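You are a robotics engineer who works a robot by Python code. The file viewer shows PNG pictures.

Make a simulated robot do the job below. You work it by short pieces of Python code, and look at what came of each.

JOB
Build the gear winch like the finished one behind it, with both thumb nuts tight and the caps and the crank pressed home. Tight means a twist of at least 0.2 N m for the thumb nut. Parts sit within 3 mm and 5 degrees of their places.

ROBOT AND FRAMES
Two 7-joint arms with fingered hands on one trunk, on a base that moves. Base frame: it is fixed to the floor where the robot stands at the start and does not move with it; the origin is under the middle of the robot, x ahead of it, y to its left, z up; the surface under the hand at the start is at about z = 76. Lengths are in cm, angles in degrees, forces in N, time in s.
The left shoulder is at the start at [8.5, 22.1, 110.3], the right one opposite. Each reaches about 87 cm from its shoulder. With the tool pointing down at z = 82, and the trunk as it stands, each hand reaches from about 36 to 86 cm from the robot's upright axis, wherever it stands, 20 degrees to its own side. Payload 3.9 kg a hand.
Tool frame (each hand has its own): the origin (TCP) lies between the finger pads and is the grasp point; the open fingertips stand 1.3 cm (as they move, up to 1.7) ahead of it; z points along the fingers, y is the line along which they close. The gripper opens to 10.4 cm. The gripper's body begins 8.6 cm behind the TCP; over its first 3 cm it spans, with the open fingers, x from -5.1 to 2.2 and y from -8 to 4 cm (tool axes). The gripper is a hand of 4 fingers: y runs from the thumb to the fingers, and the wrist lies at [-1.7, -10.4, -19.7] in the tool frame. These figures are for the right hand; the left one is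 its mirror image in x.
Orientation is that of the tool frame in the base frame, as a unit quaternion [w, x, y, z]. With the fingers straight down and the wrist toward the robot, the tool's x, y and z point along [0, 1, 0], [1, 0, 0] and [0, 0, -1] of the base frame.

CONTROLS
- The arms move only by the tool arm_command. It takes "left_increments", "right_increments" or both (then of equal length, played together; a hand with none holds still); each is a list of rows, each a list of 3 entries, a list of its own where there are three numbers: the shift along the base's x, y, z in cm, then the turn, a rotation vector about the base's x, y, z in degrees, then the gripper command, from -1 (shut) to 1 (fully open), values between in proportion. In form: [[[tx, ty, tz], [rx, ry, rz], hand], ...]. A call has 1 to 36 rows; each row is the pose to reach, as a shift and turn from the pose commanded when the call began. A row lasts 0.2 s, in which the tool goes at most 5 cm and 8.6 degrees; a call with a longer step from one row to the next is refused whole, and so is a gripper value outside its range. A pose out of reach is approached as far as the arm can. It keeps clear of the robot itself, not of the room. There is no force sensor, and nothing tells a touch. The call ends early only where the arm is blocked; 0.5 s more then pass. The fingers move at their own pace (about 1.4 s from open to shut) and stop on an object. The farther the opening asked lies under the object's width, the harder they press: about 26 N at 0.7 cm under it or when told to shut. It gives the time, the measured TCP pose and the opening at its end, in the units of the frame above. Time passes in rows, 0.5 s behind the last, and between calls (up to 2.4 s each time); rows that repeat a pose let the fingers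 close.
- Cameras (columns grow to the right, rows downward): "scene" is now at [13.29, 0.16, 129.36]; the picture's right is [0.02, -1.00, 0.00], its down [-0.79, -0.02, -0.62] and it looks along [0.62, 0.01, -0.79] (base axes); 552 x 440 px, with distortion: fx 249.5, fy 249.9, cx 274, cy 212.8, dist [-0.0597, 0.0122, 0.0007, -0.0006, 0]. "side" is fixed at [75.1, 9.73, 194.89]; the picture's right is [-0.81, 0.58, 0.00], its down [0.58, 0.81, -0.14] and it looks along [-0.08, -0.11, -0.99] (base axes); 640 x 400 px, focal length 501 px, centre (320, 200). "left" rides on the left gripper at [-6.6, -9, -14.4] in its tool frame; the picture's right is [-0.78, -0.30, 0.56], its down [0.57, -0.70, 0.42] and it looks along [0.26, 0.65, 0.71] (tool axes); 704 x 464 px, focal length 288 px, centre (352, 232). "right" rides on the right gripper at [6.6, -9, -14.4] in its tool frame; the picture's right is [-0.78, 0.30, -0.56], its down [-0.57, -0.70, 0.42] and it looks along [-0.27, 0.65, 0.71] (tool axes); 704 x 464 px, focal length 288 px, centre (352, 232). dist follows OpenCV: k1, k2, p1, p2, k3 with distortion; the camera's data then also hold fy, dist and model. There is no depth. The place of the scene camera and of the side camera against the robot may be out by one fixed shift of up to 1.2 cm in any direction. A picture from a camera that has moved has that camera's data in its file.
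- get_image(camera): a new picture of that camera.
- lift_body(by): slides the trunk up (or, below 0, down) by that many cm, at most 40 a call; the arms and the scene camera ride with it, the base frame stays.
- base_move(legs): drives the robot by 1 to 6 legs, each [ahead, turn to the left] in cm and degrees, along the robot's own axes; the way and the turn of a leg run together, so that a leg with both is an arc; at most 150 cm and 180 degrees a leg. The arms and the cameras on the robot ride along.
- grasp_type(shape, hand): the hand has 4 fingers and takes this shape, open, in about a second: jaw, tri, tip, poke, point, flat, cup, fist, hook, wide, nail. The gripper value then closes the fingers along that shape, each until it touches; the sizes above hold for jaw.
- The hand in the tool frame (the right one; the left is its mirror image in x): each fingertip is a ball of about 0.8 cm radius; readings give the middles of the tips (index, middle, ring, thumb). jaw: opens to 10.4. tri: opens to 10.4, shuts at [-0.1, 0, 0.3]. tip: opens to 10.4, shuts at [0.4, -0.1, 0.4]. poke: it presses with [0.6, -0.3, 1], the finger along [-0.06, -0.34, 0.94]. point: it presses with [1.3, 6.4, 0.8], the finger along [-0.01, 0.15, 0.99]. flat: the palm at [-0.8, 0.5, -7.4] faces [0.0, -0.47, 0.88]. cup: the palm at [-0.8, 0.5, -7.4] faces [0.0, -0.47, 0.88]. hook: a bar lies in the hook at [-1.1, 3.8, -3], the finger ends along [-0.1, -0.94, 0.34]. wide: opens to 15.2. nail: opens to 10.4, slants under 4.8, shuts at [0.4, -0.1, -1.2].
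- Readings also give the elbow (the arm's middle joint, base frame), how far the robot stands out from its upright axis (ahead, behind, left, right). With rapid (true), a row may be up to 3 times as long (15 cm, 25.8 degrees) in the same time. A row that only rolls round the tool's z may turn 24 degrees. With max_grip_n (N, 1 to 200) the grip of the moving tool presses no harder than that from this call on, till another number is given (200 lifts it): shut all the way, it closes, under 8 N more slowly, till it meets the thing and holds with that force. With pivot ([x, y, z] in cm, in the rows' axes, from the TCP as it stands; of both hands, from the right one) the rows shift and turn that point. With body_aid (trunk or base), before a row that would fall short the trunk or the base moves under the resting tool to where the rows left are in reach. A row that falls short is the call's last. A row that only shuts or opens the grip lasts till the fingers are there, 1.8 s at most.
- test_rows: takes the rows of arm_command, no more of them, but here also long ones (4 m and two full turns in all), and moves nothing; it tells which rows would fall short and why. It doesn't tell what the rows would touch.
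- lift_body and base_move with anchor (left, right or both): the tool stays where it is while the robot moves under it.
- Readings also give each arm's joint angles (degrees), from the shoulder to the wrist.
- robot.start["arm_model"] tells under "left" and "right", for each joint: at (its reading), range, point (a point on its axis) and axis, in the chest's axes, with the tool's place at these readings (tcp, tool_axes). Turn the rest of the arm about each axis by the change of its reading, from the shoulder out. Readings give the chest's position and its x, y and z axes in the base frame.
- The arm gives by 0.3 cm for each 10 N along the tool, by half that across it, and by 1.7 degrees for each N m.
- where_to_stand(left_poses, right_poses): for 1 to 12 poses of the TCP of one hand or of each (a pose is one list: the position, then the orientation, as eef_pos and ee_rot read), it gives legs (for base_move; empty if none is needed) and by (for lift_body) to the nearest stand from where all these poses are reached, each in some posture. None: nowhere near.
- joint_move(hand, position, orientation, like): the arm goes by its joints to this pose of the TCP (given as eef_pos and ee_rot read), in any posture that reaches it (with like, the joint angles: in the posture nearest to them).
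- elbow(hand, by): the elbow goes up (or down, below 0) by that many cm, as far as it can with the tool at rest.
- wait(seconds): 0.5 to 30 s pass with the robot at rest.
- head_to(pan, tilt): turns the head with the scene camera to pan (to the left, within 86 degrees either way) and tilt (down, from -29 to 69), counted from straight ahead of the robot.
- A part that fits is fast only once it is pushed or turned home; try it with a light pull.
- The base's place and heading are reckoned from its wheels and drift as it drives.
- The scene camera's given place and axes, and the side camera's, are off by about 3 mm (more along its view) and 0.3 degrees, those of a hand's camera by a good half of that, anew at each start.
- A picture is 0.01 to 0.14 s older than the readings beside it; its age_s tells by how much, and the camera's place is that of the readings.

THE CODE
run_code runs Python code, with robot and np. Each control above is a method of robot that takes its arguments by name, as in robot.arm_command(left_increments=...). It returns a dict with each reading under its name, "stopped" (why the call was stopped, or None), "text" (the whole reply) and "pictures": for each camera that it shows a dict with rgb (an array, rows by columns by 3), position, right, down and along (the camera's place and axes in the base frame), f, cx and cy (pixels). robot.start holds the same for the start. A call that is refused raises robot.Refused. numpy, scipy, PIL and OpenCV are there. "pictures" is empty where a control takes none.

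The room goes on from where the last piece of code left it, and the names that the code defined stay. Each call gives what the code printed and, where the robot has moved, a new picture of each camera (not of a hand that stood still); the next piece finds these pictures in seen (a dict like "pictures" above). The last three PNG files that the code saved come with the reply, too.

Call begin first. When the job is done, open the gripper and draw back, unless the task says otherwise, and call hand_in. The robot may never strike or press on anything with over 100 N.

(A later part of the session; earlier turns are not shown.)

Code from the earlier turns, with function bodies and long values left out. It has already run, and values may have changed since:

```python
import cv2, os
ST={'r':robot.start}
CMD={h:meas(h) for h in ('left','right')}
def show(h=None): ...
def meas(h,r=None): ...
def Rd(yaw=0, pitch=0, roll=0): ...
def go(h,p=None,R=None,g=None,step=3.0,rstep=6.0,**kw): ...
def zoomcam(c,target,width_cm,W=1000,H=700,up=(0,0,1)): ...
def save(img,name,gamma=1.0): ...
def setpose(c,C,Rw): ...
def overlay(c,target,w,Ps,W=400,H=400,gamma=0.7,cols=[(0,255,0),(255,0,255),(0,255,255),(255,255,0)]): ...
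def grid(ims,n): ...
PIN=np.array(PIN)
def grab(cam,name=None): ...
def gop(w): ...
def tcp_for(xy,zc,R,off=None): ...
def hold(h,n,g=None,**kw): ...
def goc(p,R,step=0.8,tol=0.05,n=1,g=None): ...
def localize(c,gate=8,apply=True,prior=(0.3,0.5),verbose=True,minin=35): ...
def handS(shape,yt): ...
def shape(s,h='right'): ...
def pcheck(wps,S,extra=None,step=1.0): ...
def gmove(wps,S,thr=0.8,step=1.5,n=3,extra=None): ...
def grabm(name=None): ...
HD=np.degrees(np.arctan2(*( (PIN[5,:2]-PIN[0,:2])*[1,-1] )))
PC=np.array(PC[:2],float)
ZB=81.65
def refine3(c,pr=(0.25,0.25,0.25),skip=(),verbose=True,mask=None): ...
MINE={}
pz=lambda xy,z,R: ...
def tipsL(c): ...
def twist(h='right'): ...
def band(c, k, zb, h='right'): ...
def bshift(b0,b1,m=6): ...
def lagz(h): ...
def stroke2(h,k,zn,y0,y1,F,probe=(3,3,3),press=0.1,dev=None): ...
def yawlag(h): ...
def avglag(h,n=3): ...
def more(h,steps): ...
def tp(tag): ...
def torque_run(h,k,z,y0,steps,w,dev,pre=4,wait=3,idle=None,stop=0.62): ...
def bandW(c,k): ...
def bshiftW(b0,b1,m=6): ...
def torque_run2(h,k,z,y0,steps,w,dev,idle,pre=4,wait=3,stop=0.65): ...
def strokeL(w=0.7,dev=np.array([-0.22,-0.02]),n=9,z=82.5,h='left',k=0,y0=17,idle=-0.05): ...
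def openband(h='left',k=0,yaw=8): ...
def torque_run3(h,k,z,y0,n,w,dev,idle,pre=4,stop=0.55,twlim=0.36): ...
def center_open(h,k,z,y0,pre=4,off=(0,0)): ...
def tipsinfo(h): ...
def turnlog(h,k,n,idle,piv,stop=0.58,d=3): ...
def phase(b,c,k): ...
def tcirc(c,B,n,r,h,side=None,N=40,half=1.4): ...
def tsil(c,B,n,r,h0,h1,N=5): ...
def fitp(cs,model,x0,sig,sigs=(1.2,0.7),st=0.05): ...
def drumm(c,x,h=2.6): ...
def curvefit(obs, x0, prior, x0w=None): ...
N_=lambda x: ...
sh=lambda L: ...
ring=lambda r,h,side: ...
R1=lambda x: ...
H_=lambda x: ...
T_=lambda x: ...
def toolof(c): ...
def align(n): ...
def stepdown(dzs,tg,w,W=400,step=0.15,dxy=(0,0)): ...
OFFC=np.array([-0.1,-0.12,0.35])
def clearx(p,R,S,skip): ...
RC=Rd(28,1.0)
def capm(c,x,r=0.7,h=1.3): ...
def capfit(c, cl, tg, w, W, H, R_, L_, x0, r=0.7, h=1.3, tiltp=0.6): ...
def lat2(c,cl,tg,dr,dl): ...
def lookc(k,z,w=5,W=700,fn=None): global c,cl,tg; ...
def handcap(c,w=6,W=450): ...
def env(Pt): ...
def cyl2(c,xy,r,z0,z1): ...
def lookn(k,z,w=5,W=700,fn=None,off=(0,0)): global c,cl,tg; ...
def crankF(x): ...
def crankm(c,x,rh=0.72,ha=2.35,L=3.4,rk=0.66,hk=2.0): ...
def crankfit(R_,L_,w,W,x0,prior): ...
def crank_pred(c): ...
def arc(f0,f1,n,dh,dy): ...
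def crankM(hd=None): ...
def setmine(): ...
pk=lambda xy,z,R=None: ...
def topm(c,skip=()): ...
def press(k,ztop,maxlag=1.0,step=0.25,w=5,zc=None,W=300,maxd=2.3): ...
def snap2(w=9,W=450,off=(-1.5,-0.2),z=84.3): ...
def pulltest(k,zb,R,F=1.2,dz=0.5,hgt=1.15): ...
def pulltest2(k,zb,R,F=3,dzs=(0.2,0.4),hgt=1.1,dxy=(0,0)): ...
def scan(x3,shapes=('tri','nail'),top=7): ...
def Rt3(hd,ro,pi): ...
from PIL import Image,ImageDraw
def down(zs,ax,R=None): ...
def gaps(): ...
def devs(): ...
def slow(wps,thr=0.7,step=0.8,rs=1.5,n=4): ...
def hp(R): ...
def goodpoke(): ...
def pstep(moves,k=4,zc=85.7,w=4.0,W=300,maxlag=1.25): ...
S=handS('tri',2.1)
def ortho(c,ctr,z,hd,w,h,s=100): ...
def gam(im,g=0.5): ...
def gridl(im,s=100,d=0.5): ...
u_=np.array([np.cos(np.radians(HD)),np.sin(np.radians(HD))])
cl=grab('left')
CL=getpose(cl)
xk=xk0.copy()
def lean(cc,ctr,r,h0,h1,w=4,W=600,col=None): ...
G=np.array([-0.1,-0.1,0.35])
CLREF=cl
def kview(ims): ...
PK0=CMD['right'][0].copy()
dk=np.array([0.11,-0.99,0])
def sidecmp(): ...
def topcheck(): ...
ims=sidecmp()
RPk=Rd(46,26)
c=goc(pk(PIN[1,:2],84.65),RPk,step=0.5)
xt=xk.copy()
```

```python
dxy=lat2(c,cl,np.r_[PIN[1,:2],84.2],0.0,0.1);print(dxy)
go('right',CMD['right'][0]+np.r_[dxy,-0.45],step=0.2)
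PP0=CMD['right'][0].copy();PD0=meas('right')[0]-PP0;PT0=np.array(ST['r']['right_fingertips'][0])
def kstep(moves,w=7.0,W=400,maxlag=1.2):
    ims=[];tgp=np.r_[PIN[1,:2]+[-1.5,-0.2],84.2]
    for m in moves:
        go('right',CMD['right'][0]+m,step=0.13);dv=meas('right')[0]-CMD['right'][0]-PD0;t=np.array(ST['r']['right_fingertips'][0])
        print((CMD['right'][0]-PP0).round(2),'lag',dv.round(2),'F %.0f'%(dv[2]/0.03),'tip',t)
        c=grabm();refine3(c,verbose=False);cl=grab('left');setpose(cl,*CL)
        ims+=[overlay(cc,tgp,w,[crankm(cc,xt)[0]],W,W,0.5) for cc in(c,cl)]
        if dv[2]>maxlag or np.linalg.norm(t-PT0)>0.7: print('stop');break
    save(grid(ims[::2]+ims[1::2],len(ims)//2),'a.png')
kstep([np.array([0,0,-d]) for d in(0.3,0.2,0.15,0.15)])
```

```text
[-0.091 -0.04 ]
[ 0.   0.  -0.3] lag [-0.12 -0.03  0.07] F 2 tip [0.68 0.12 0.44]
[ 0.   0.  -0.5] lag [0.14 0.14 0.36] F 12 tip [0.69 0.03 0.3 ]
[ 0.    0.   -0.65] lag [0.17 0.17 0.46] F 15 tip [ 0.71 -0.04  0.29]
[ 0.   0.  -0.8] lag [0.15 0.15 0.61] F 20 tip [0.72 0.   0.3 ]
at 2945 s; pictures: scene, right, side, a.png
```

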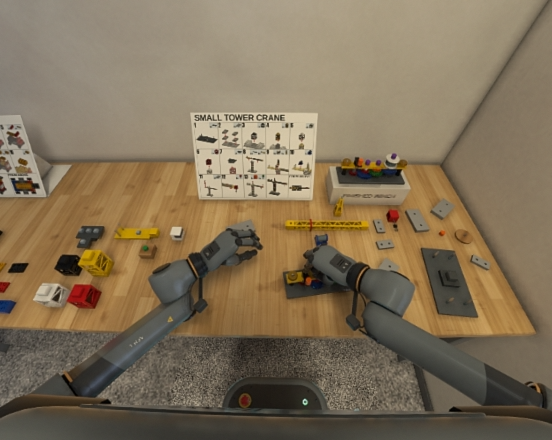

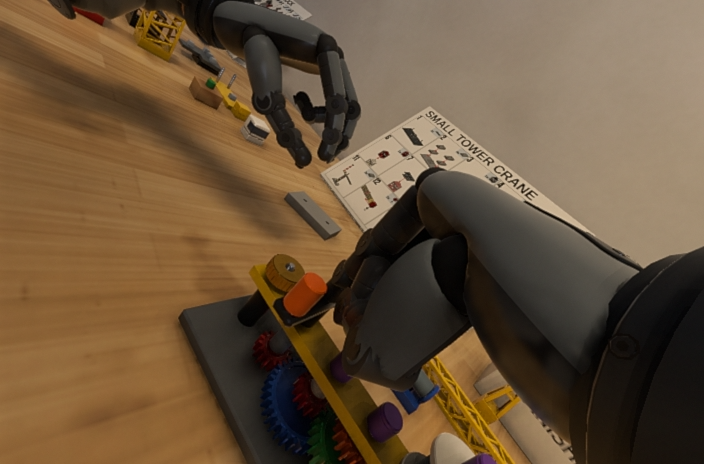

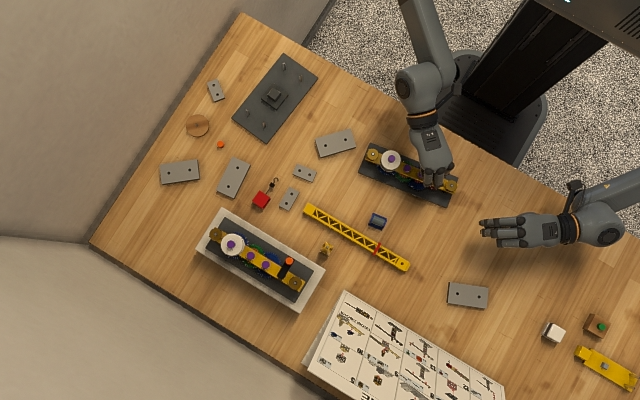

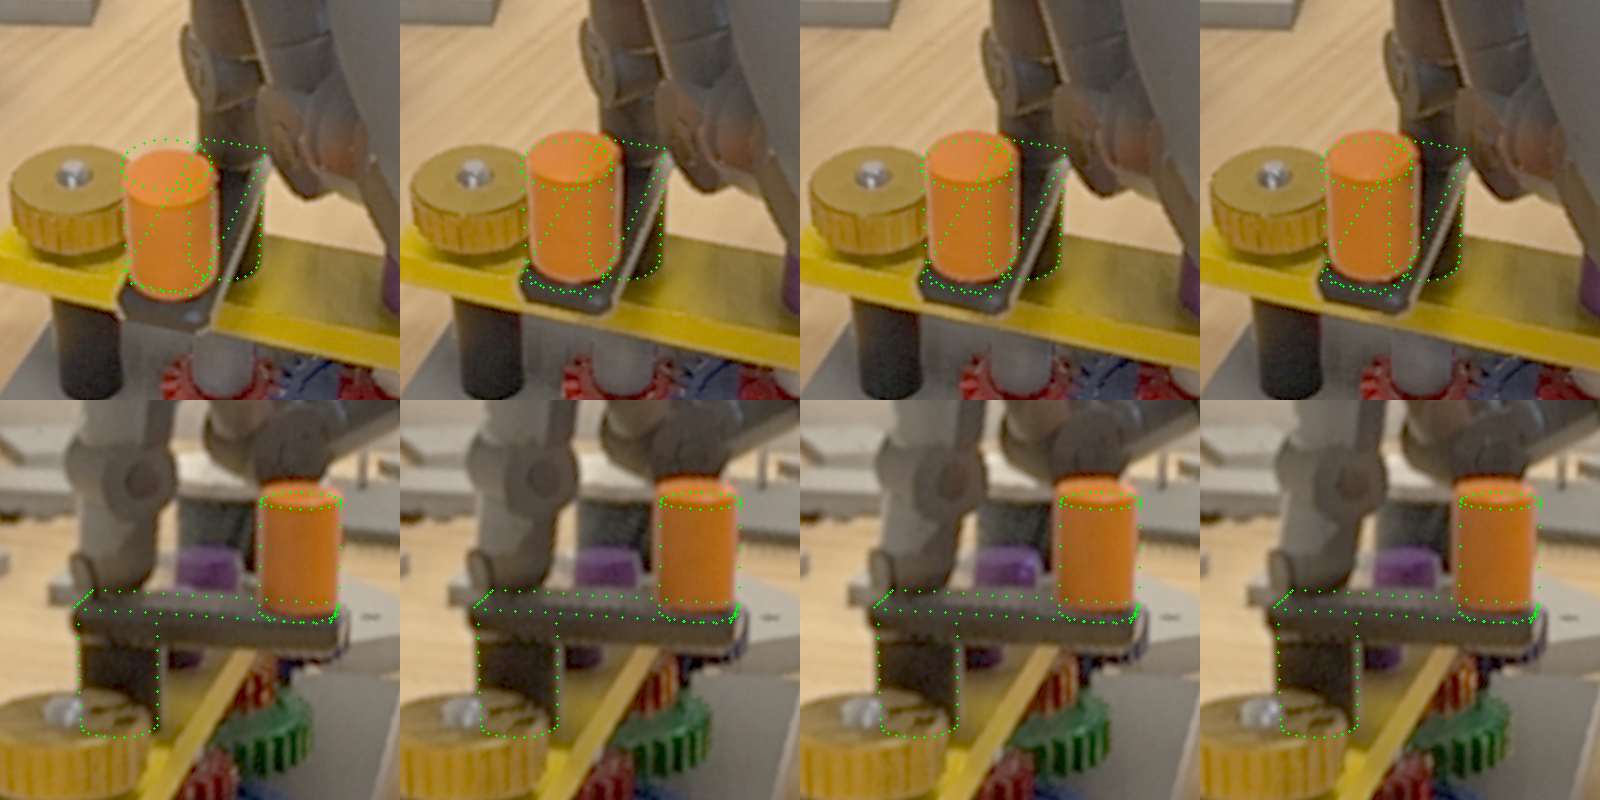

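```python
kstep([np.array([-0.02,-0.02,-d]) for d in(0.17,0.17)]+[np.array([0,0,0.5]),np.array([0.04,0.04,1.3])])
```

```text
[-0.02 -0.02 -0.97] lag [-0.06  0.18  0.57] F 19 tip [0.72 0.   0.3 ]
[-0.04 -0.04 -1.14] lag [-0.04  0.21  0.73] F 24 tip [0.72 0.   0.3 ]
[-0.04 -0.04 -0.64] lag [-0.05  0.19  0.25] F 8 tip [0.72 0.   0.3 ]
[-0.    0.    0.66] lag [-0.1   0.08  0.02] F 1 tip [0.72 0.   0.3 ]
at 2950 s; pictures: scene, right, side, a.png
```

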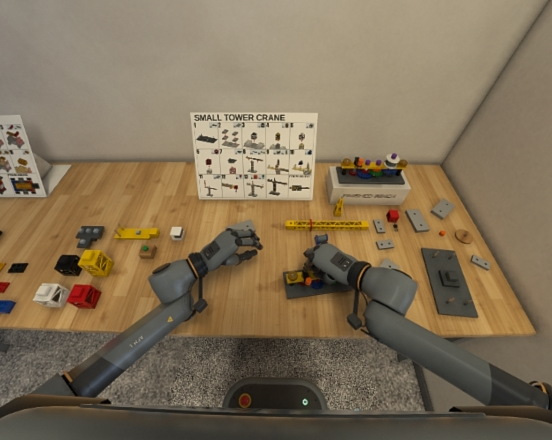

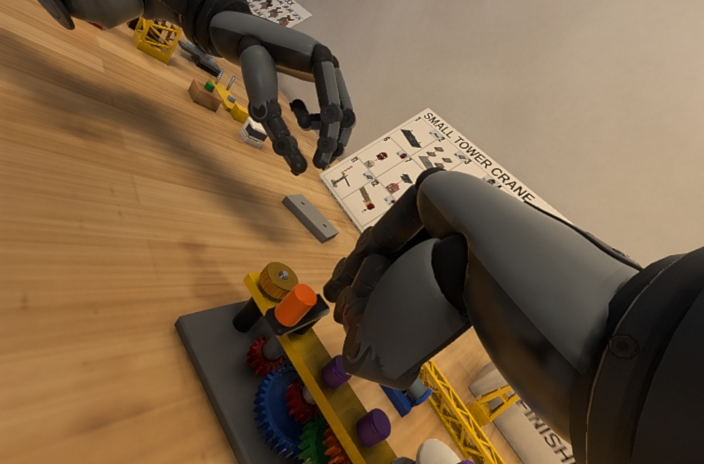

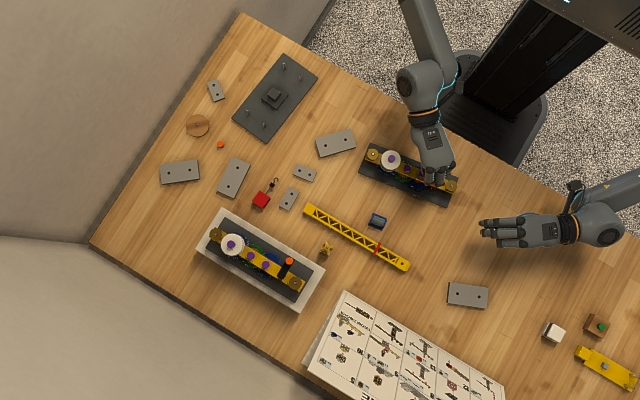

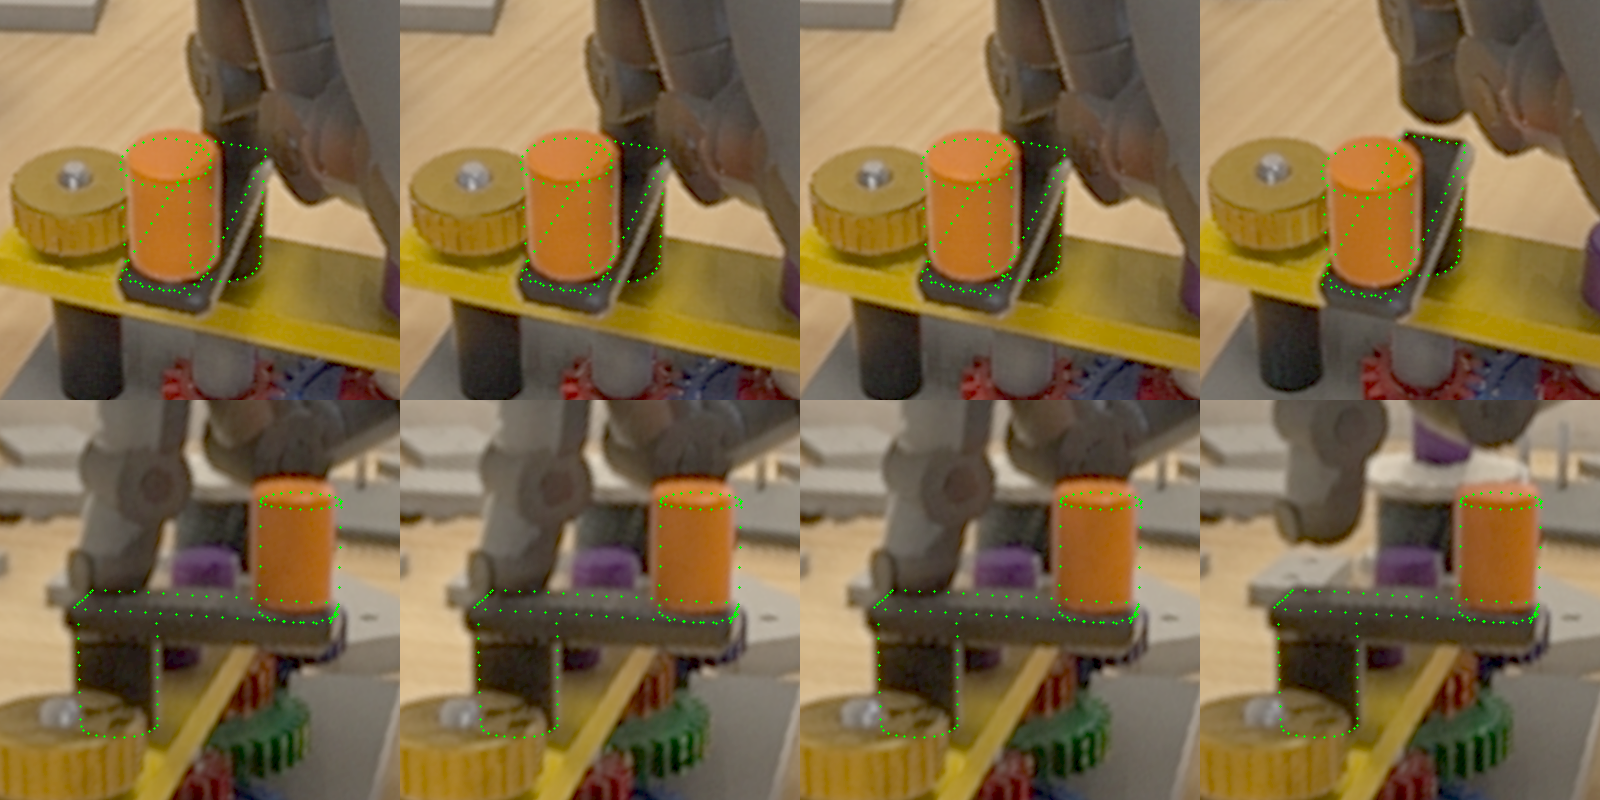

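```python
go('right',PP0+[-0.03,-0.05,-0.3],step=0.25)
kstep([np.array([-0.03,-0.04,-0.55]),np.array([-0.02,-0.03,-0.3]),np.array([-0.02,-0.02,-0.2]),np.array([-0.01,-0.02,-0.17])])
go('right',PP0+[-0.05,-0.07,-0.7],step=0.25);go('right',PP0+[0,0,0.7],step=0.35)
```

```text
[-0.06 -0.09 -0.85] lag [-0.11  0.05  0.63] F 21 tip [0.72 0.   0.3 ]
[-0.08 -0.12 -1.15] lag [ 0.04 -0.08  0.91] F 30 tip [0.72 0.   0.3 ]
[-0.1  -0.14 -1.35] lag [-0.06  0.07  1.2 ] F 40 tip [0.72 0.06 0.3 ]
stop
at 2957 s; pictures: scene, side, a.png
```

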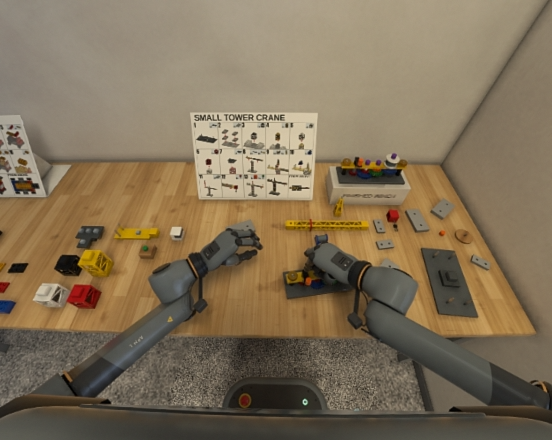

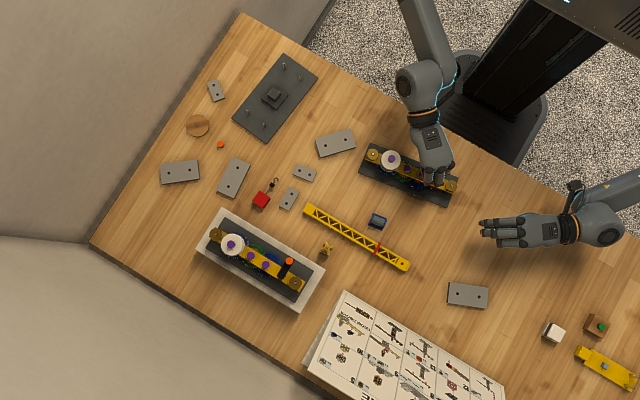

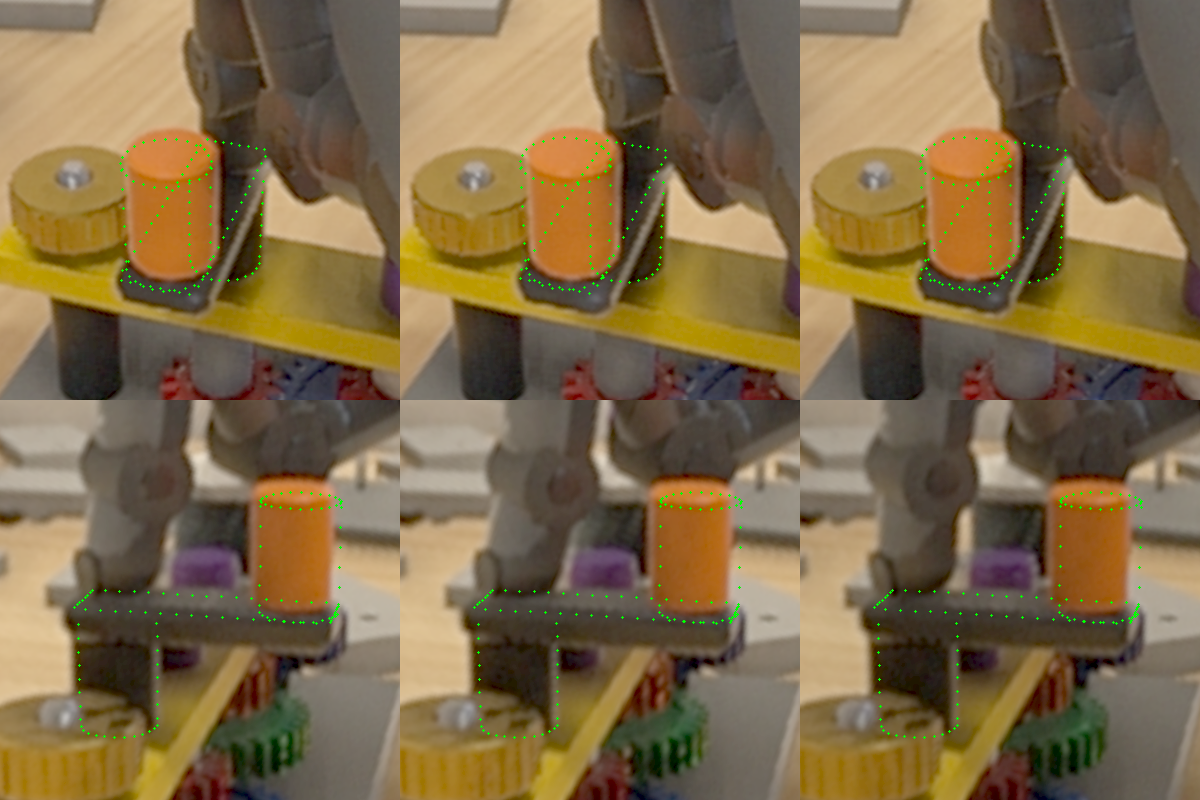

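```python
go('right',CMD['right'][0]+[0,0,6],step=1.2)
go('right',np.array([46,-11,93.]),RC,step=1.5,rstep=4)
ST['r']=robot.wait(seconds=3)
shape('tri');hold('right',1,gop(2.6));hold('right',2)
ims=sidecmp();ims.append(topcheck());save(grid(ims,3),'a.png')
```

```text
min clear 7.62 now (np.float64(8.00694136822969), 'cap2', np.int64(10))
loc right inl 172 / 193 tcp dev [0.078 0.027 0.061] rot [ 0.016 -0.24   0.072]
at 2968 s; pictures: scene, right, side, a.png
```

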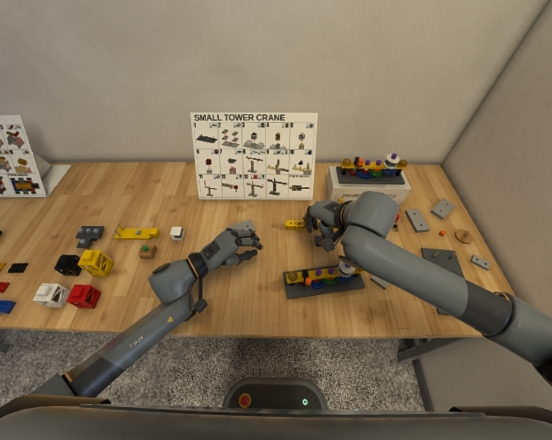

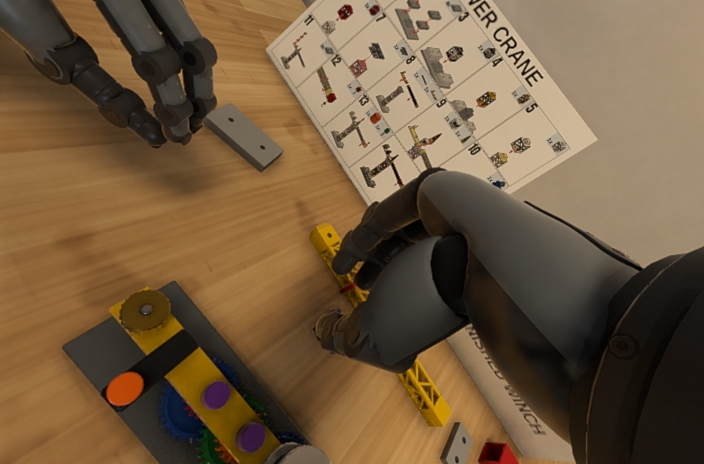

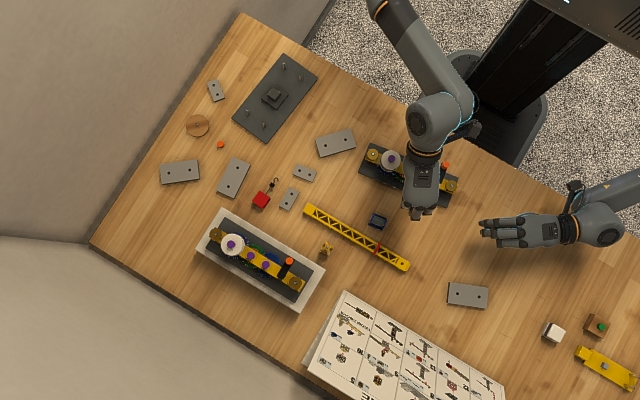

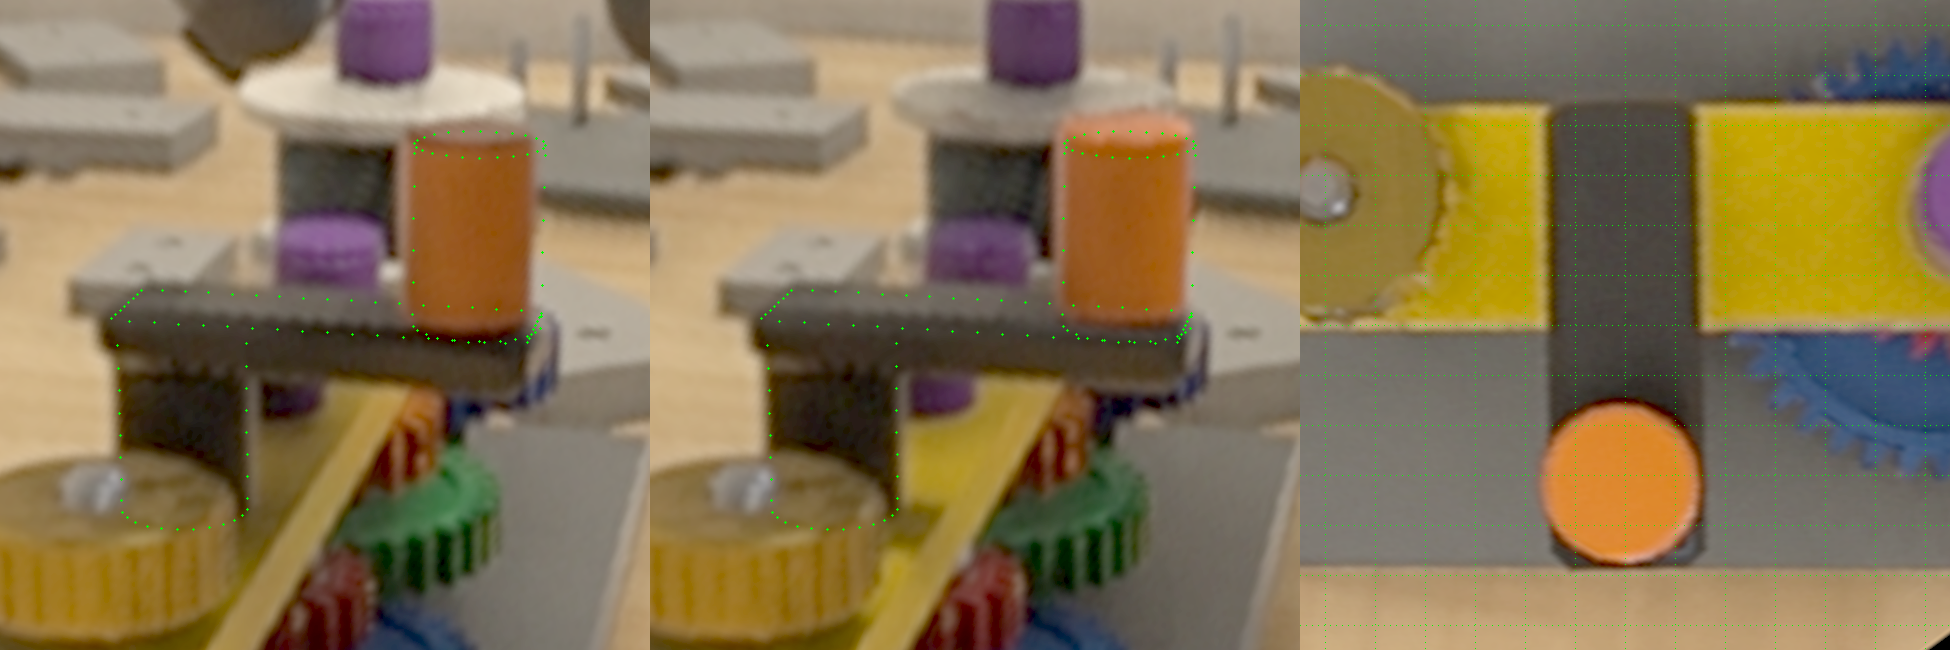

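```python
setmine();MINE['cap4']=(PIN[4,:2].copy(),0.75,84.5,85.9)
hold('right',1,gop(2.2));hold('right',1)
go('right',tcp_for(PIN[4,:2],89.5,RC,OFFC),RC,step=2)
p0=pulltest2(4,84.55,RC,3)
hold('right',1,gop(2.3));hold('right',2)
go('right',CMD['right'][0]+[0,0,4.0],step=0.8)
S=handS('tri',1.9)
for k in(2,3):
    for hd in(-10,-5,0,5,10,15,22,30):
        R=Rd(hd,1);p=tcp_for(PIN[k,:2],ZB+0.1+1.1,R,G);A=np.c_[p+R.apply(S[:,:3]),S[:,3]]
        o=env(A[:,:3]);o={kk:(v-A[:,3]).min() for kk,v in o.items() if kk not in('mybar','cap%d'%k,'pin%d'%k,'mygears')};kk=sorted(o,key=o.get)[:3]
        print(k,hd,[(q,round(float(o[q]),2)) for q in kk])
```

```text
loc right inl 240 / 291 tcp dev [0.078 0.014 0.041] rot [ 0.015 -0.259  0.031]
loc right inl 254 / 313 tcp dev [0.068 0.011 0.065] rot [ 0.019 -0.214  0.053]
[0.07 0.01 0.08] [[0.71, 0.98, 0.52], [-1.07, 0.83, 0.4], [-0.02, -1.51, 0.36]] r 1.38
[ 0.05 -0.03 -0.04] [[0.71, 0.98, 0.52], [-1.07, 0.83, 0.4], [-0.02, -1.51, 0.36]] r 1.38
[ 0.03 -0.06 -0.15] [[0.83, 1.16, 0.48], [-1.07, 0.83, 0.4], [-0.02, -1.51, 0.36]] r 1.45
2 -10 [('khandle', 0.81), ('cap3', 0.95), ('karm', 1.15)]
2 -5 [('khandle', 1.06), ('cap3', 1.15), ('karm', 1.35)]
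2 0 [('khandle', 1.32), ('cap3', 1.34), ('karm', 1.55)]
2 5 [('cap3', 1.54), ('khandle', 1.59), ('karm', 1.75)]
2 10 [('khub', 1.65), ('cap3', 1.73), ('khandle', 1.87)]
2 15 [('khub', 1.45), ('cap3', 1.92), ('pin1', 2.1)]
2 22 [('khub', 1.18), ('pin1', 1.83), ('cap3', 2.18)]
2 30 [('khub', 0.87), ('pin1', 1.52), ('cap3', 1.97)]
3 -10 [('drum', 0.01), ('cap4', 0.39), ('pin4', 0.79)]
3 -5 [('drum', 0.2), ('cap4', 0.52), ('pin4', 0.83)]
3 0 [('drum', 0.39), ('cap4', 0.52), ('pin4', 0.86)]
3 5 [('cap4', 0.55), ('drum', 0.59), ('pin4', 0.93)]
3 10 [('cap4', 0.62), ('drum', 0.78), ('pin4', 1.05)]
3 15 [('cap4', 0.7), ('drum', 0.98), ('pin4', 1.02)]
3 22 [('cap4', 0.7), ('pin4', 1.04), ('cap2', 1.15)]
3 30 [('cap4', 0.76), ('cap2', 0.84), ('drum', 1.02)]
at 2983 s; pictures: scene, right, side, a.png
```

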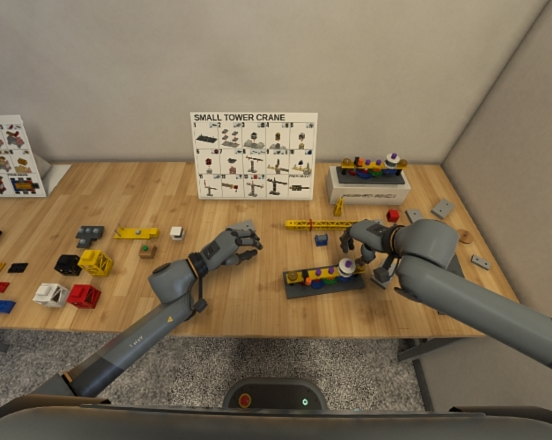

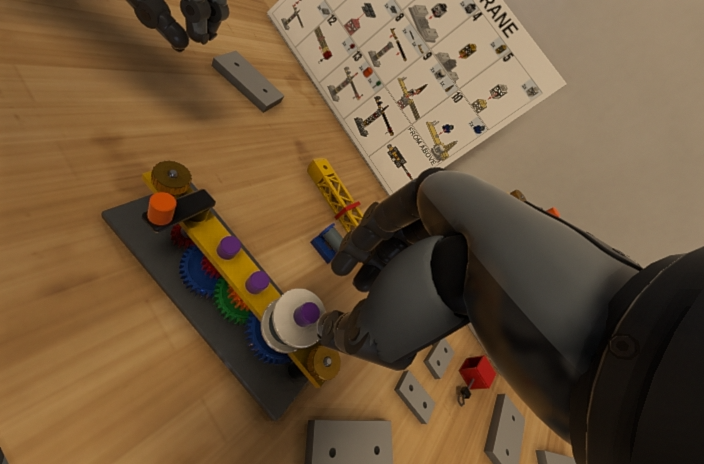

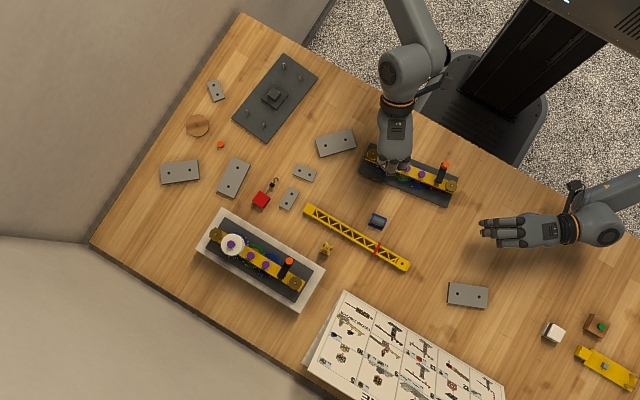

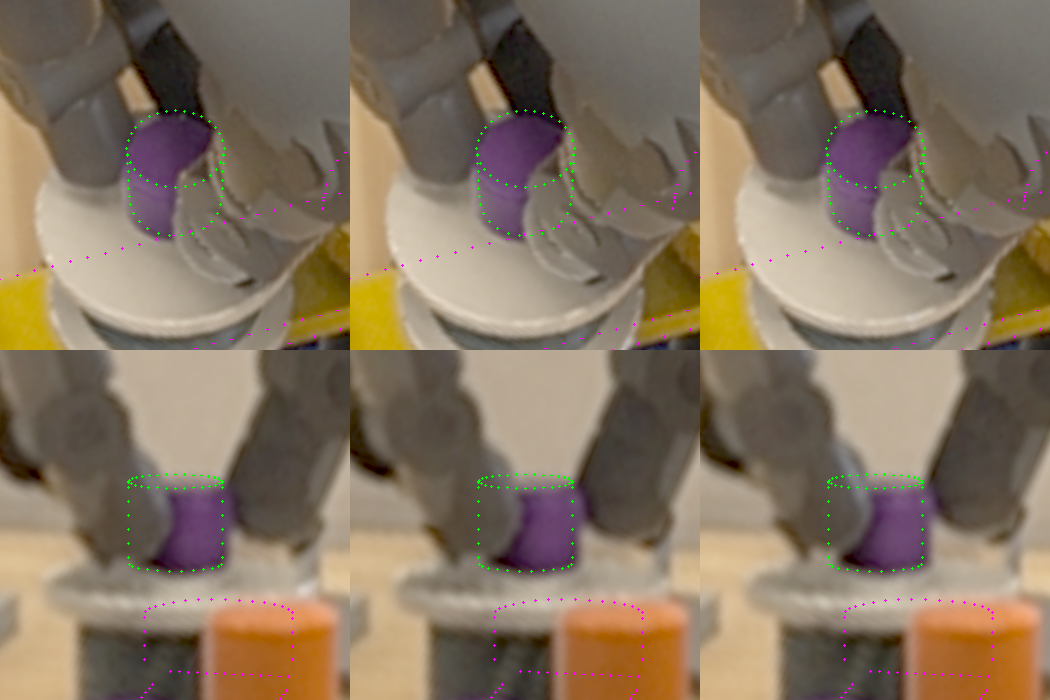

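```python
def gentle(k,zb,R):
    go('right',tcp_for(PIN[k,:2],89.5,R,G),R,step=2,rstep=4)
    p0=pulltest2(k,zb,R,1.5,dzs=(0.2,0.4))
    go('right',p0+[0,0,0.3],step=0.08)
    hold('right',1,gop(2.2));hold('right',2)
    go('right',np.r_[CMD['right'][0][:2],90.],step=0.8)
    return np.array(Image.open('a.png'))[...,:3]
i4=gentle(4,84.55,RC)
save(i4,'b.png')
i2=gentle(2,ZB+0.1,Rd(8,1))
```

```text
loc right inl 244 / 303 tcp dev [ 0.109 -0.075  0.087] rot [ 0.059 -0.226  0.039]
loc right inl 258 / 309 tcp dev [ 0.118 -0.048  0.095] rot [ 0.014 -0.249  0.057]
[ 0.06 -0.03  0.08] [[0.76, 1.04, 0.51], [-1.12, 0.8, 0.41], [-0.05, -1.45, 0.28]] r 1.38
[ 0.07 -0.04 -0.01] [[0.74, 1.11, 0.55], [-1.12, 0.8, 0.41], [-0.05, -1.45, 0.28]] r 1.39
[ 0.04 -0.05 -0.09] [[0.74, 1.11, 0.55], [-1.12, 0.8, 0.41], [-0.05, -1.45, 0.28]] r 1.39
loc right inl 155 / 202 tcp dev [ 0.015 -0.052 -0.013] rot [ 0.232 -0.175  0.026]
loc right inl 147 / 196 tcp dev [ 0.001 -0.107 -0.033] rot [ 0.266 -0.191  0.02 ]
[ 0.02 -0.07 -0.01] [[0.77, 1.16, 0.42], [-1.08, 0.8, 0.28], [0.03, -1.59, 0.31]] r 1.47
[ 0.01 -0.07 -0.08] [[0.77, 1.16, 0.42], [-1.11, 0.8, 0.32], [-0.03, -1.62, 0.33]] r 1.49
[ 0.01 -0.05  0.01] [[0.77, 1.16, 0.42], [-1.15, 0.8, 0.26], [-0.02, -1.48, 0.27]] r 1.43
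at 3011 s; pictures: scene, right, side, b.png, a.png
```

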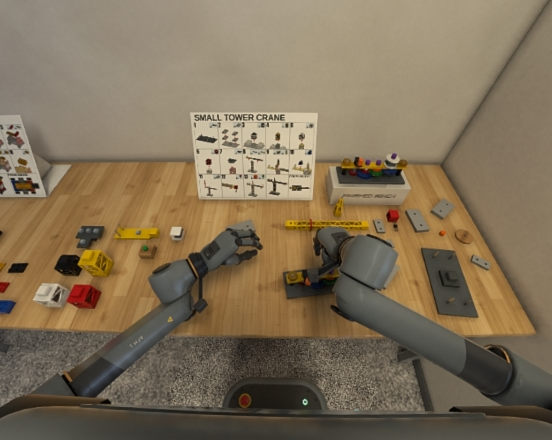

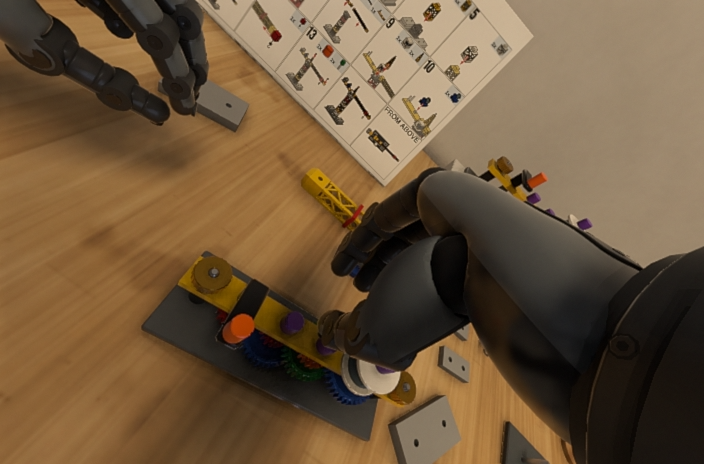

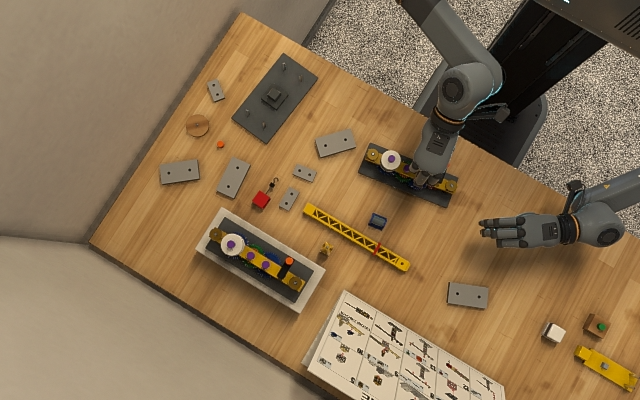

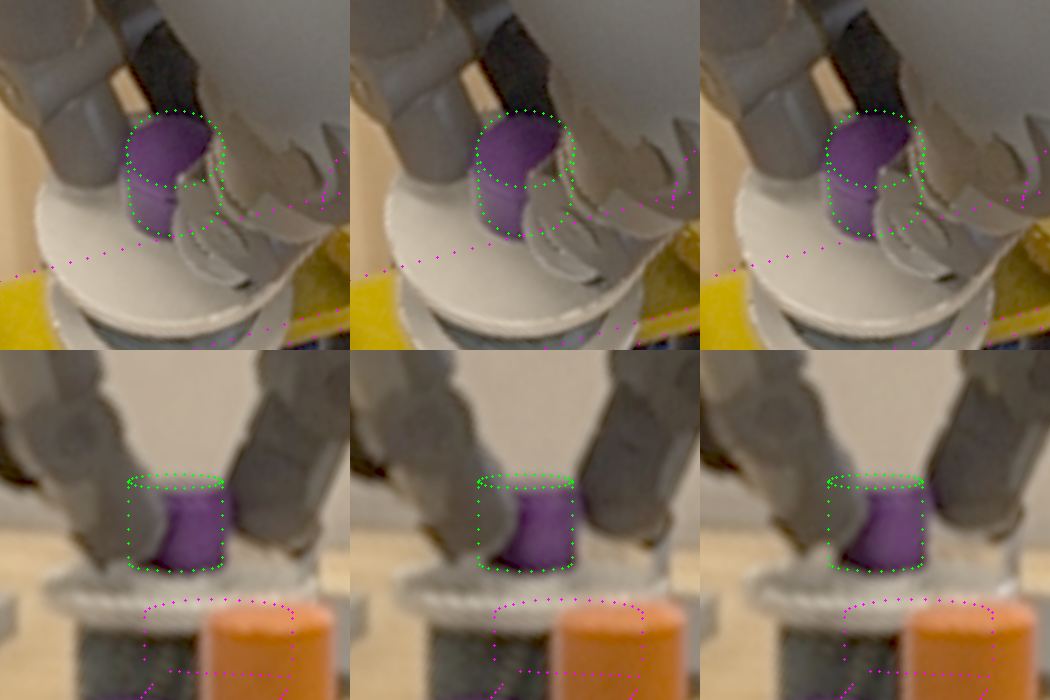

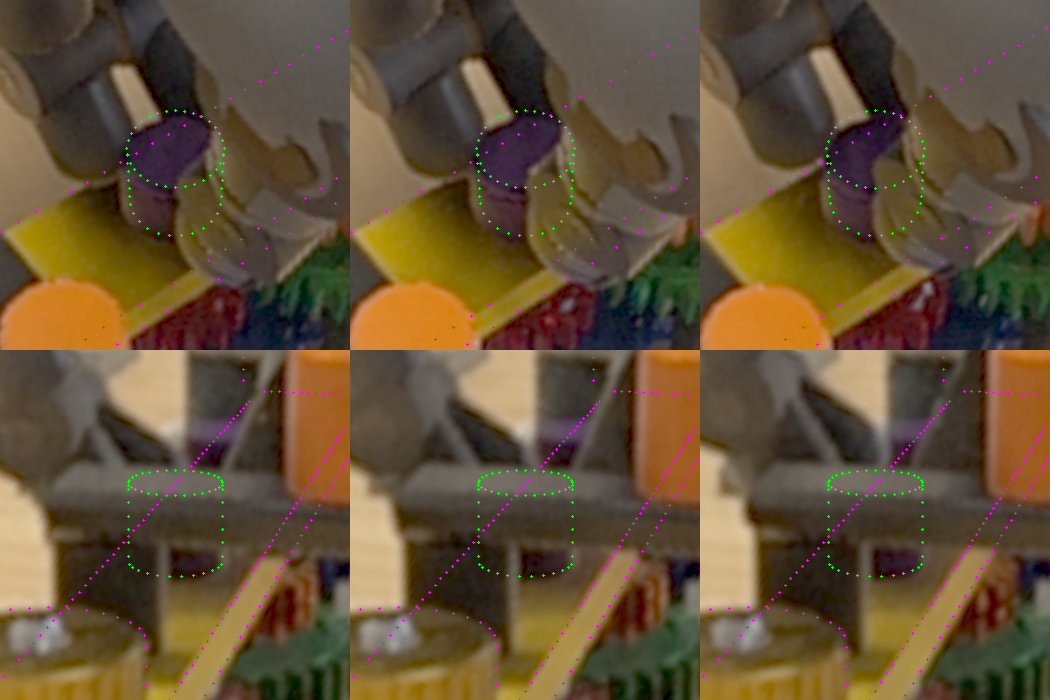

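```python
Rv=Rd(24,22)
w=[(np.array([44,-17,93.]),Rd(16,10)),(np.array([46,-22,92.]),Rv)]
pcheck(w,S);gmove(w,S,thr=2,step=2)
c=grab('right');localize(c)
z=zoomcam(c,np.r_[PC,81.],27,1400,700)
a=gam(z['rgb'],0.6)
cs=grab('scene');b=gam(zoomcam(cs,np.array([77.8,-33.5,89.5]),27,700,350)['rgb'],0.7);b2=gam(zoomcam(cs,np.r_[PC,81.],27,700,350)['rgb'],0.7)
save(np.vstack([a,np.hstack([b,b2])]),'a.png')
ims=sidecmp();save(grid(ims,2),'b.png')
print(list(robot.start['pictures'].keys()))
```

```text
pcheck (4.55, 'khandle', 10, 71, array([ 43.1, -12.5,  90.4])) ikerr 0.00 [-19.  64. -25. 131.   2. -24.  47.]
min clear 4.72 now (np.float64(4.9598920735837915), 'cap4', np.int64(10))
loc right inl 168 / 216 tcp dev [ 0.061 -0.129  0.044] rot [ 0.046 -0.125 -0.158]
['scene', 'right', 'left', 'side']
at 3013 s; pictures: scene, right, side, a.png, b.png
```

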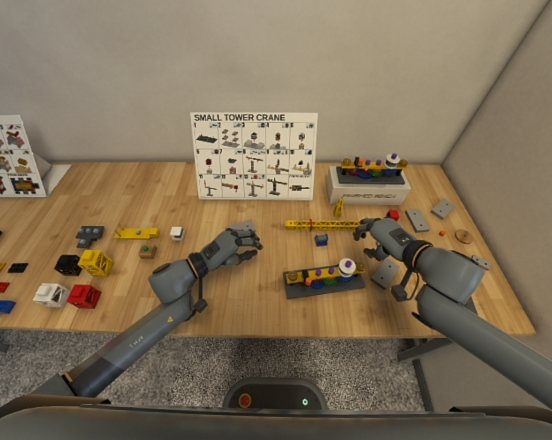

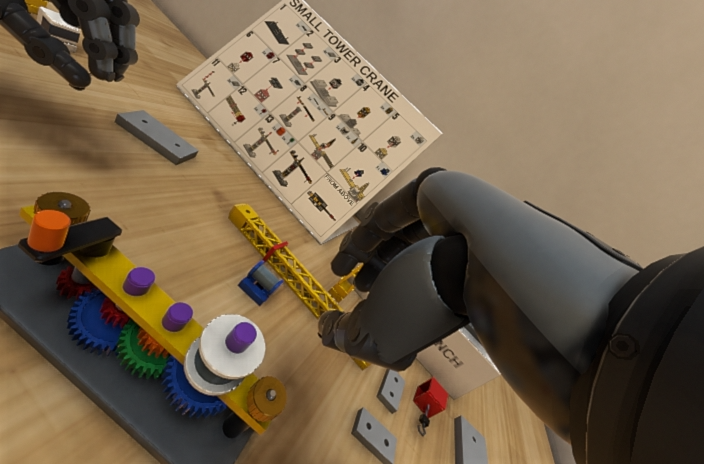

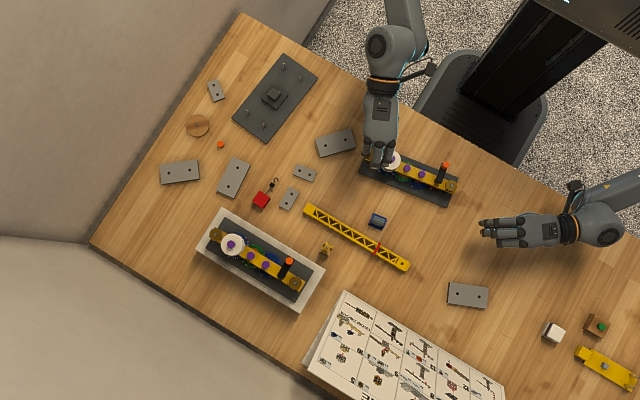

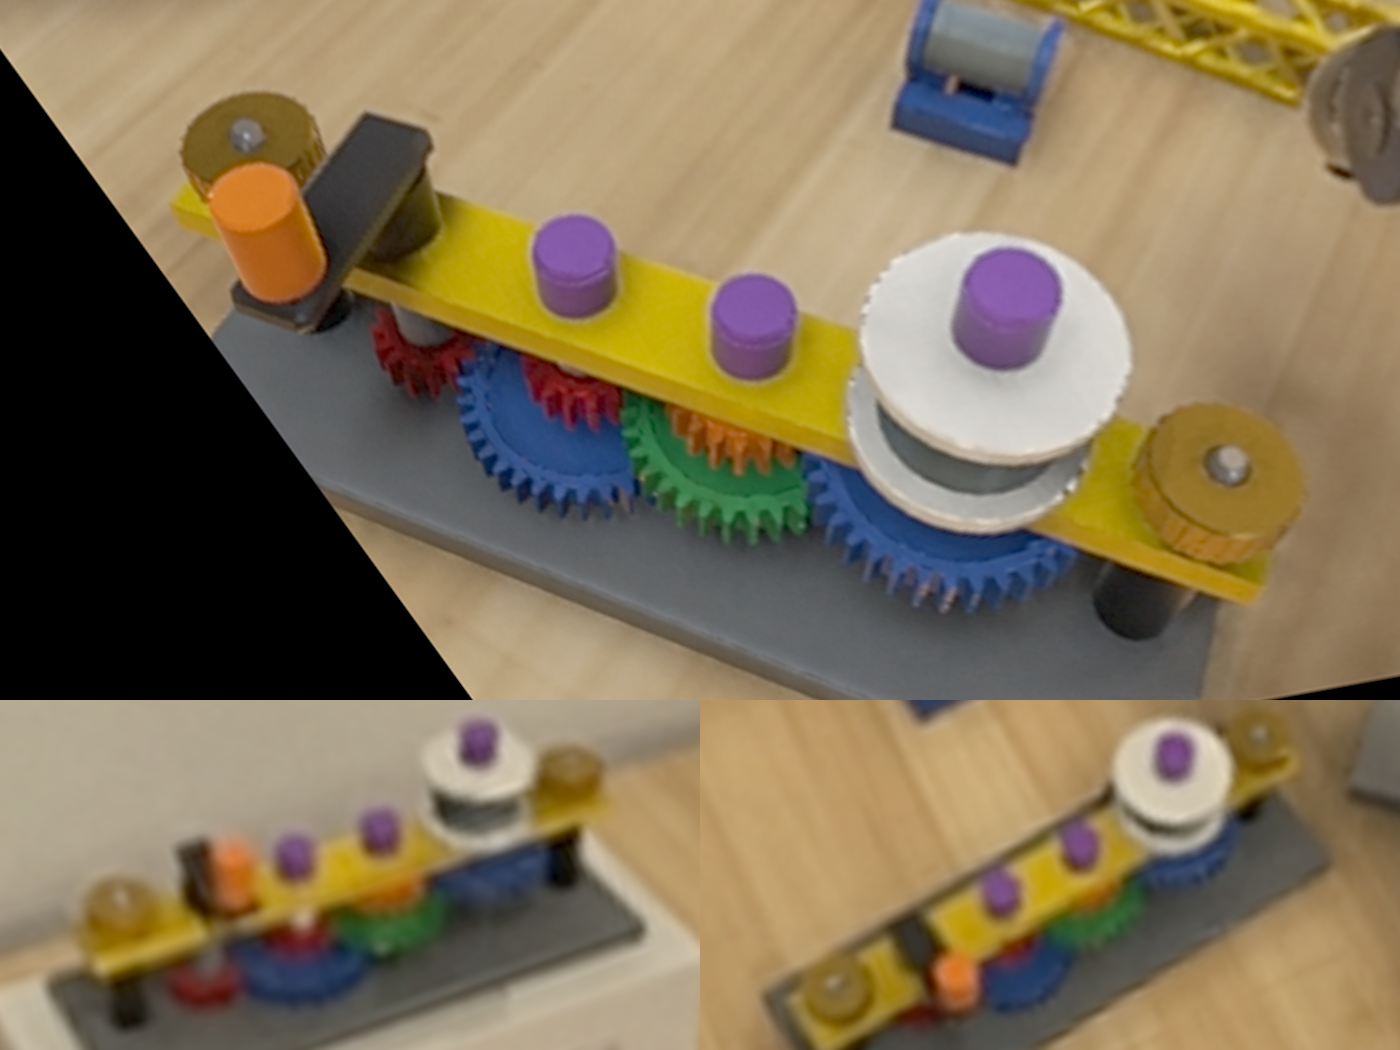

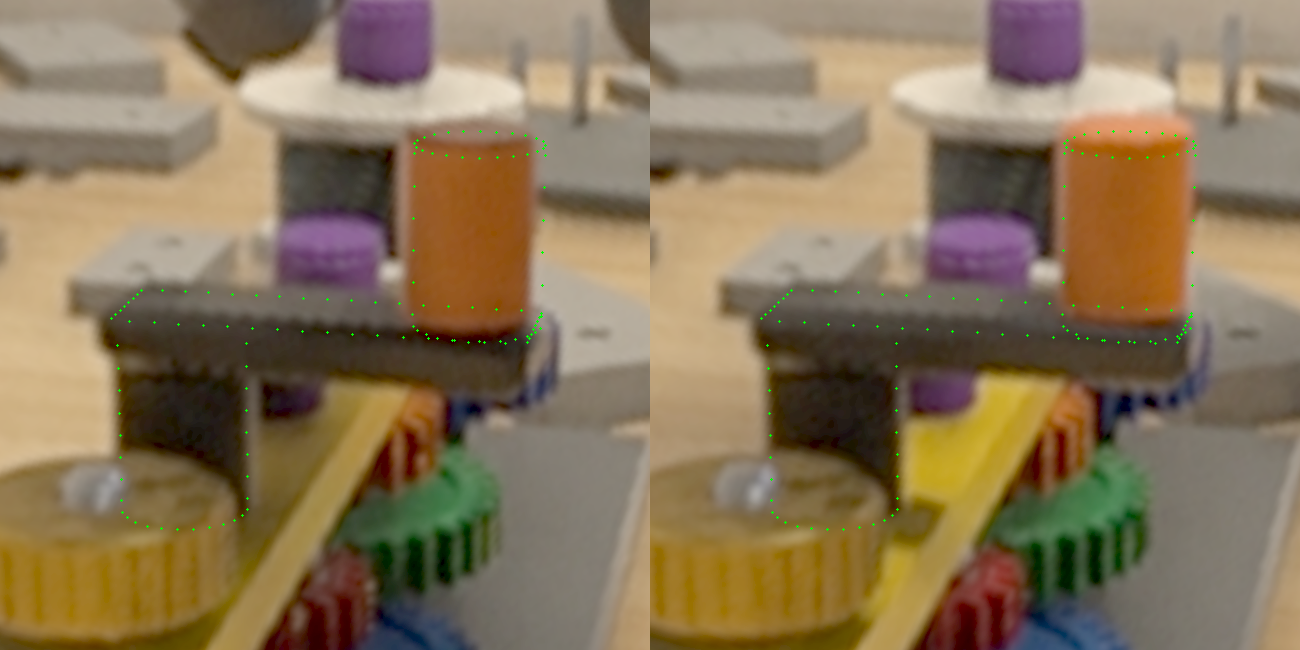

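```python
w=[(np.array([48,-26,98.]),Rd(28,12)),(np.array([50,-36,104.]),Rd(35,5))]
pcheck(w,S);gmove(w,S,thr=3,step=2.5)
hold('right',1,1.0,max_grip_n=200);hold('right',3)
go('left',CMD['left'][0]+[0,5,8],step=2);go('left',CMD['left'][0]+[0,10,6],step=2.5)
hold('left',1,1.0);hold('left',3);show()
ST['r']=robot.wait(seconds=3)
s0=robot.start['pictures']['side']['rgb'];s1=robot.get_image(camera='side')['pictures']['side']['rgb']
up=lambda im:cv2.resize(im,None,fx=1.9,fy=1.9,interpolation=cv2.INTER_CUBIC)
save(np.vstack([up(s0),up(s1)]),'a.png')
```

```text
pcheck (5.67, 'cap4', 10, 71, array([ 46.2, -22.5,  92.8])) ikerr 0.00 [ 12. 113. -25. 123. 119. -27. -21.]
min clear 7.26 now (np.float64(17.845513395085916), 'rwall', np.int64(83))
left pos [ 47.349  19.978 101.82 ] dev [ 0.12  -0.245 -0.214] drot [ 0.18   0.172 -0.388] open 9.69 elbow [-16.98, 45.01, 112.76] j [-18.9, 64.9, -14.0, 113.1, -11.5, 34.4, 69.4]
right pos [ 50.286 -36.261 104.08 ] dev [ 0.286 -0.261  0.08 ] drot [0.166 0.043 0.076] open 9.66 elbow [29.44, -41.07, 136.06] j [17.8, 112.5, -30.5, 122.1, 119.1, -27.9, -21.7]
at 3033 s; pictures: scene, right, left, side, a.png
```

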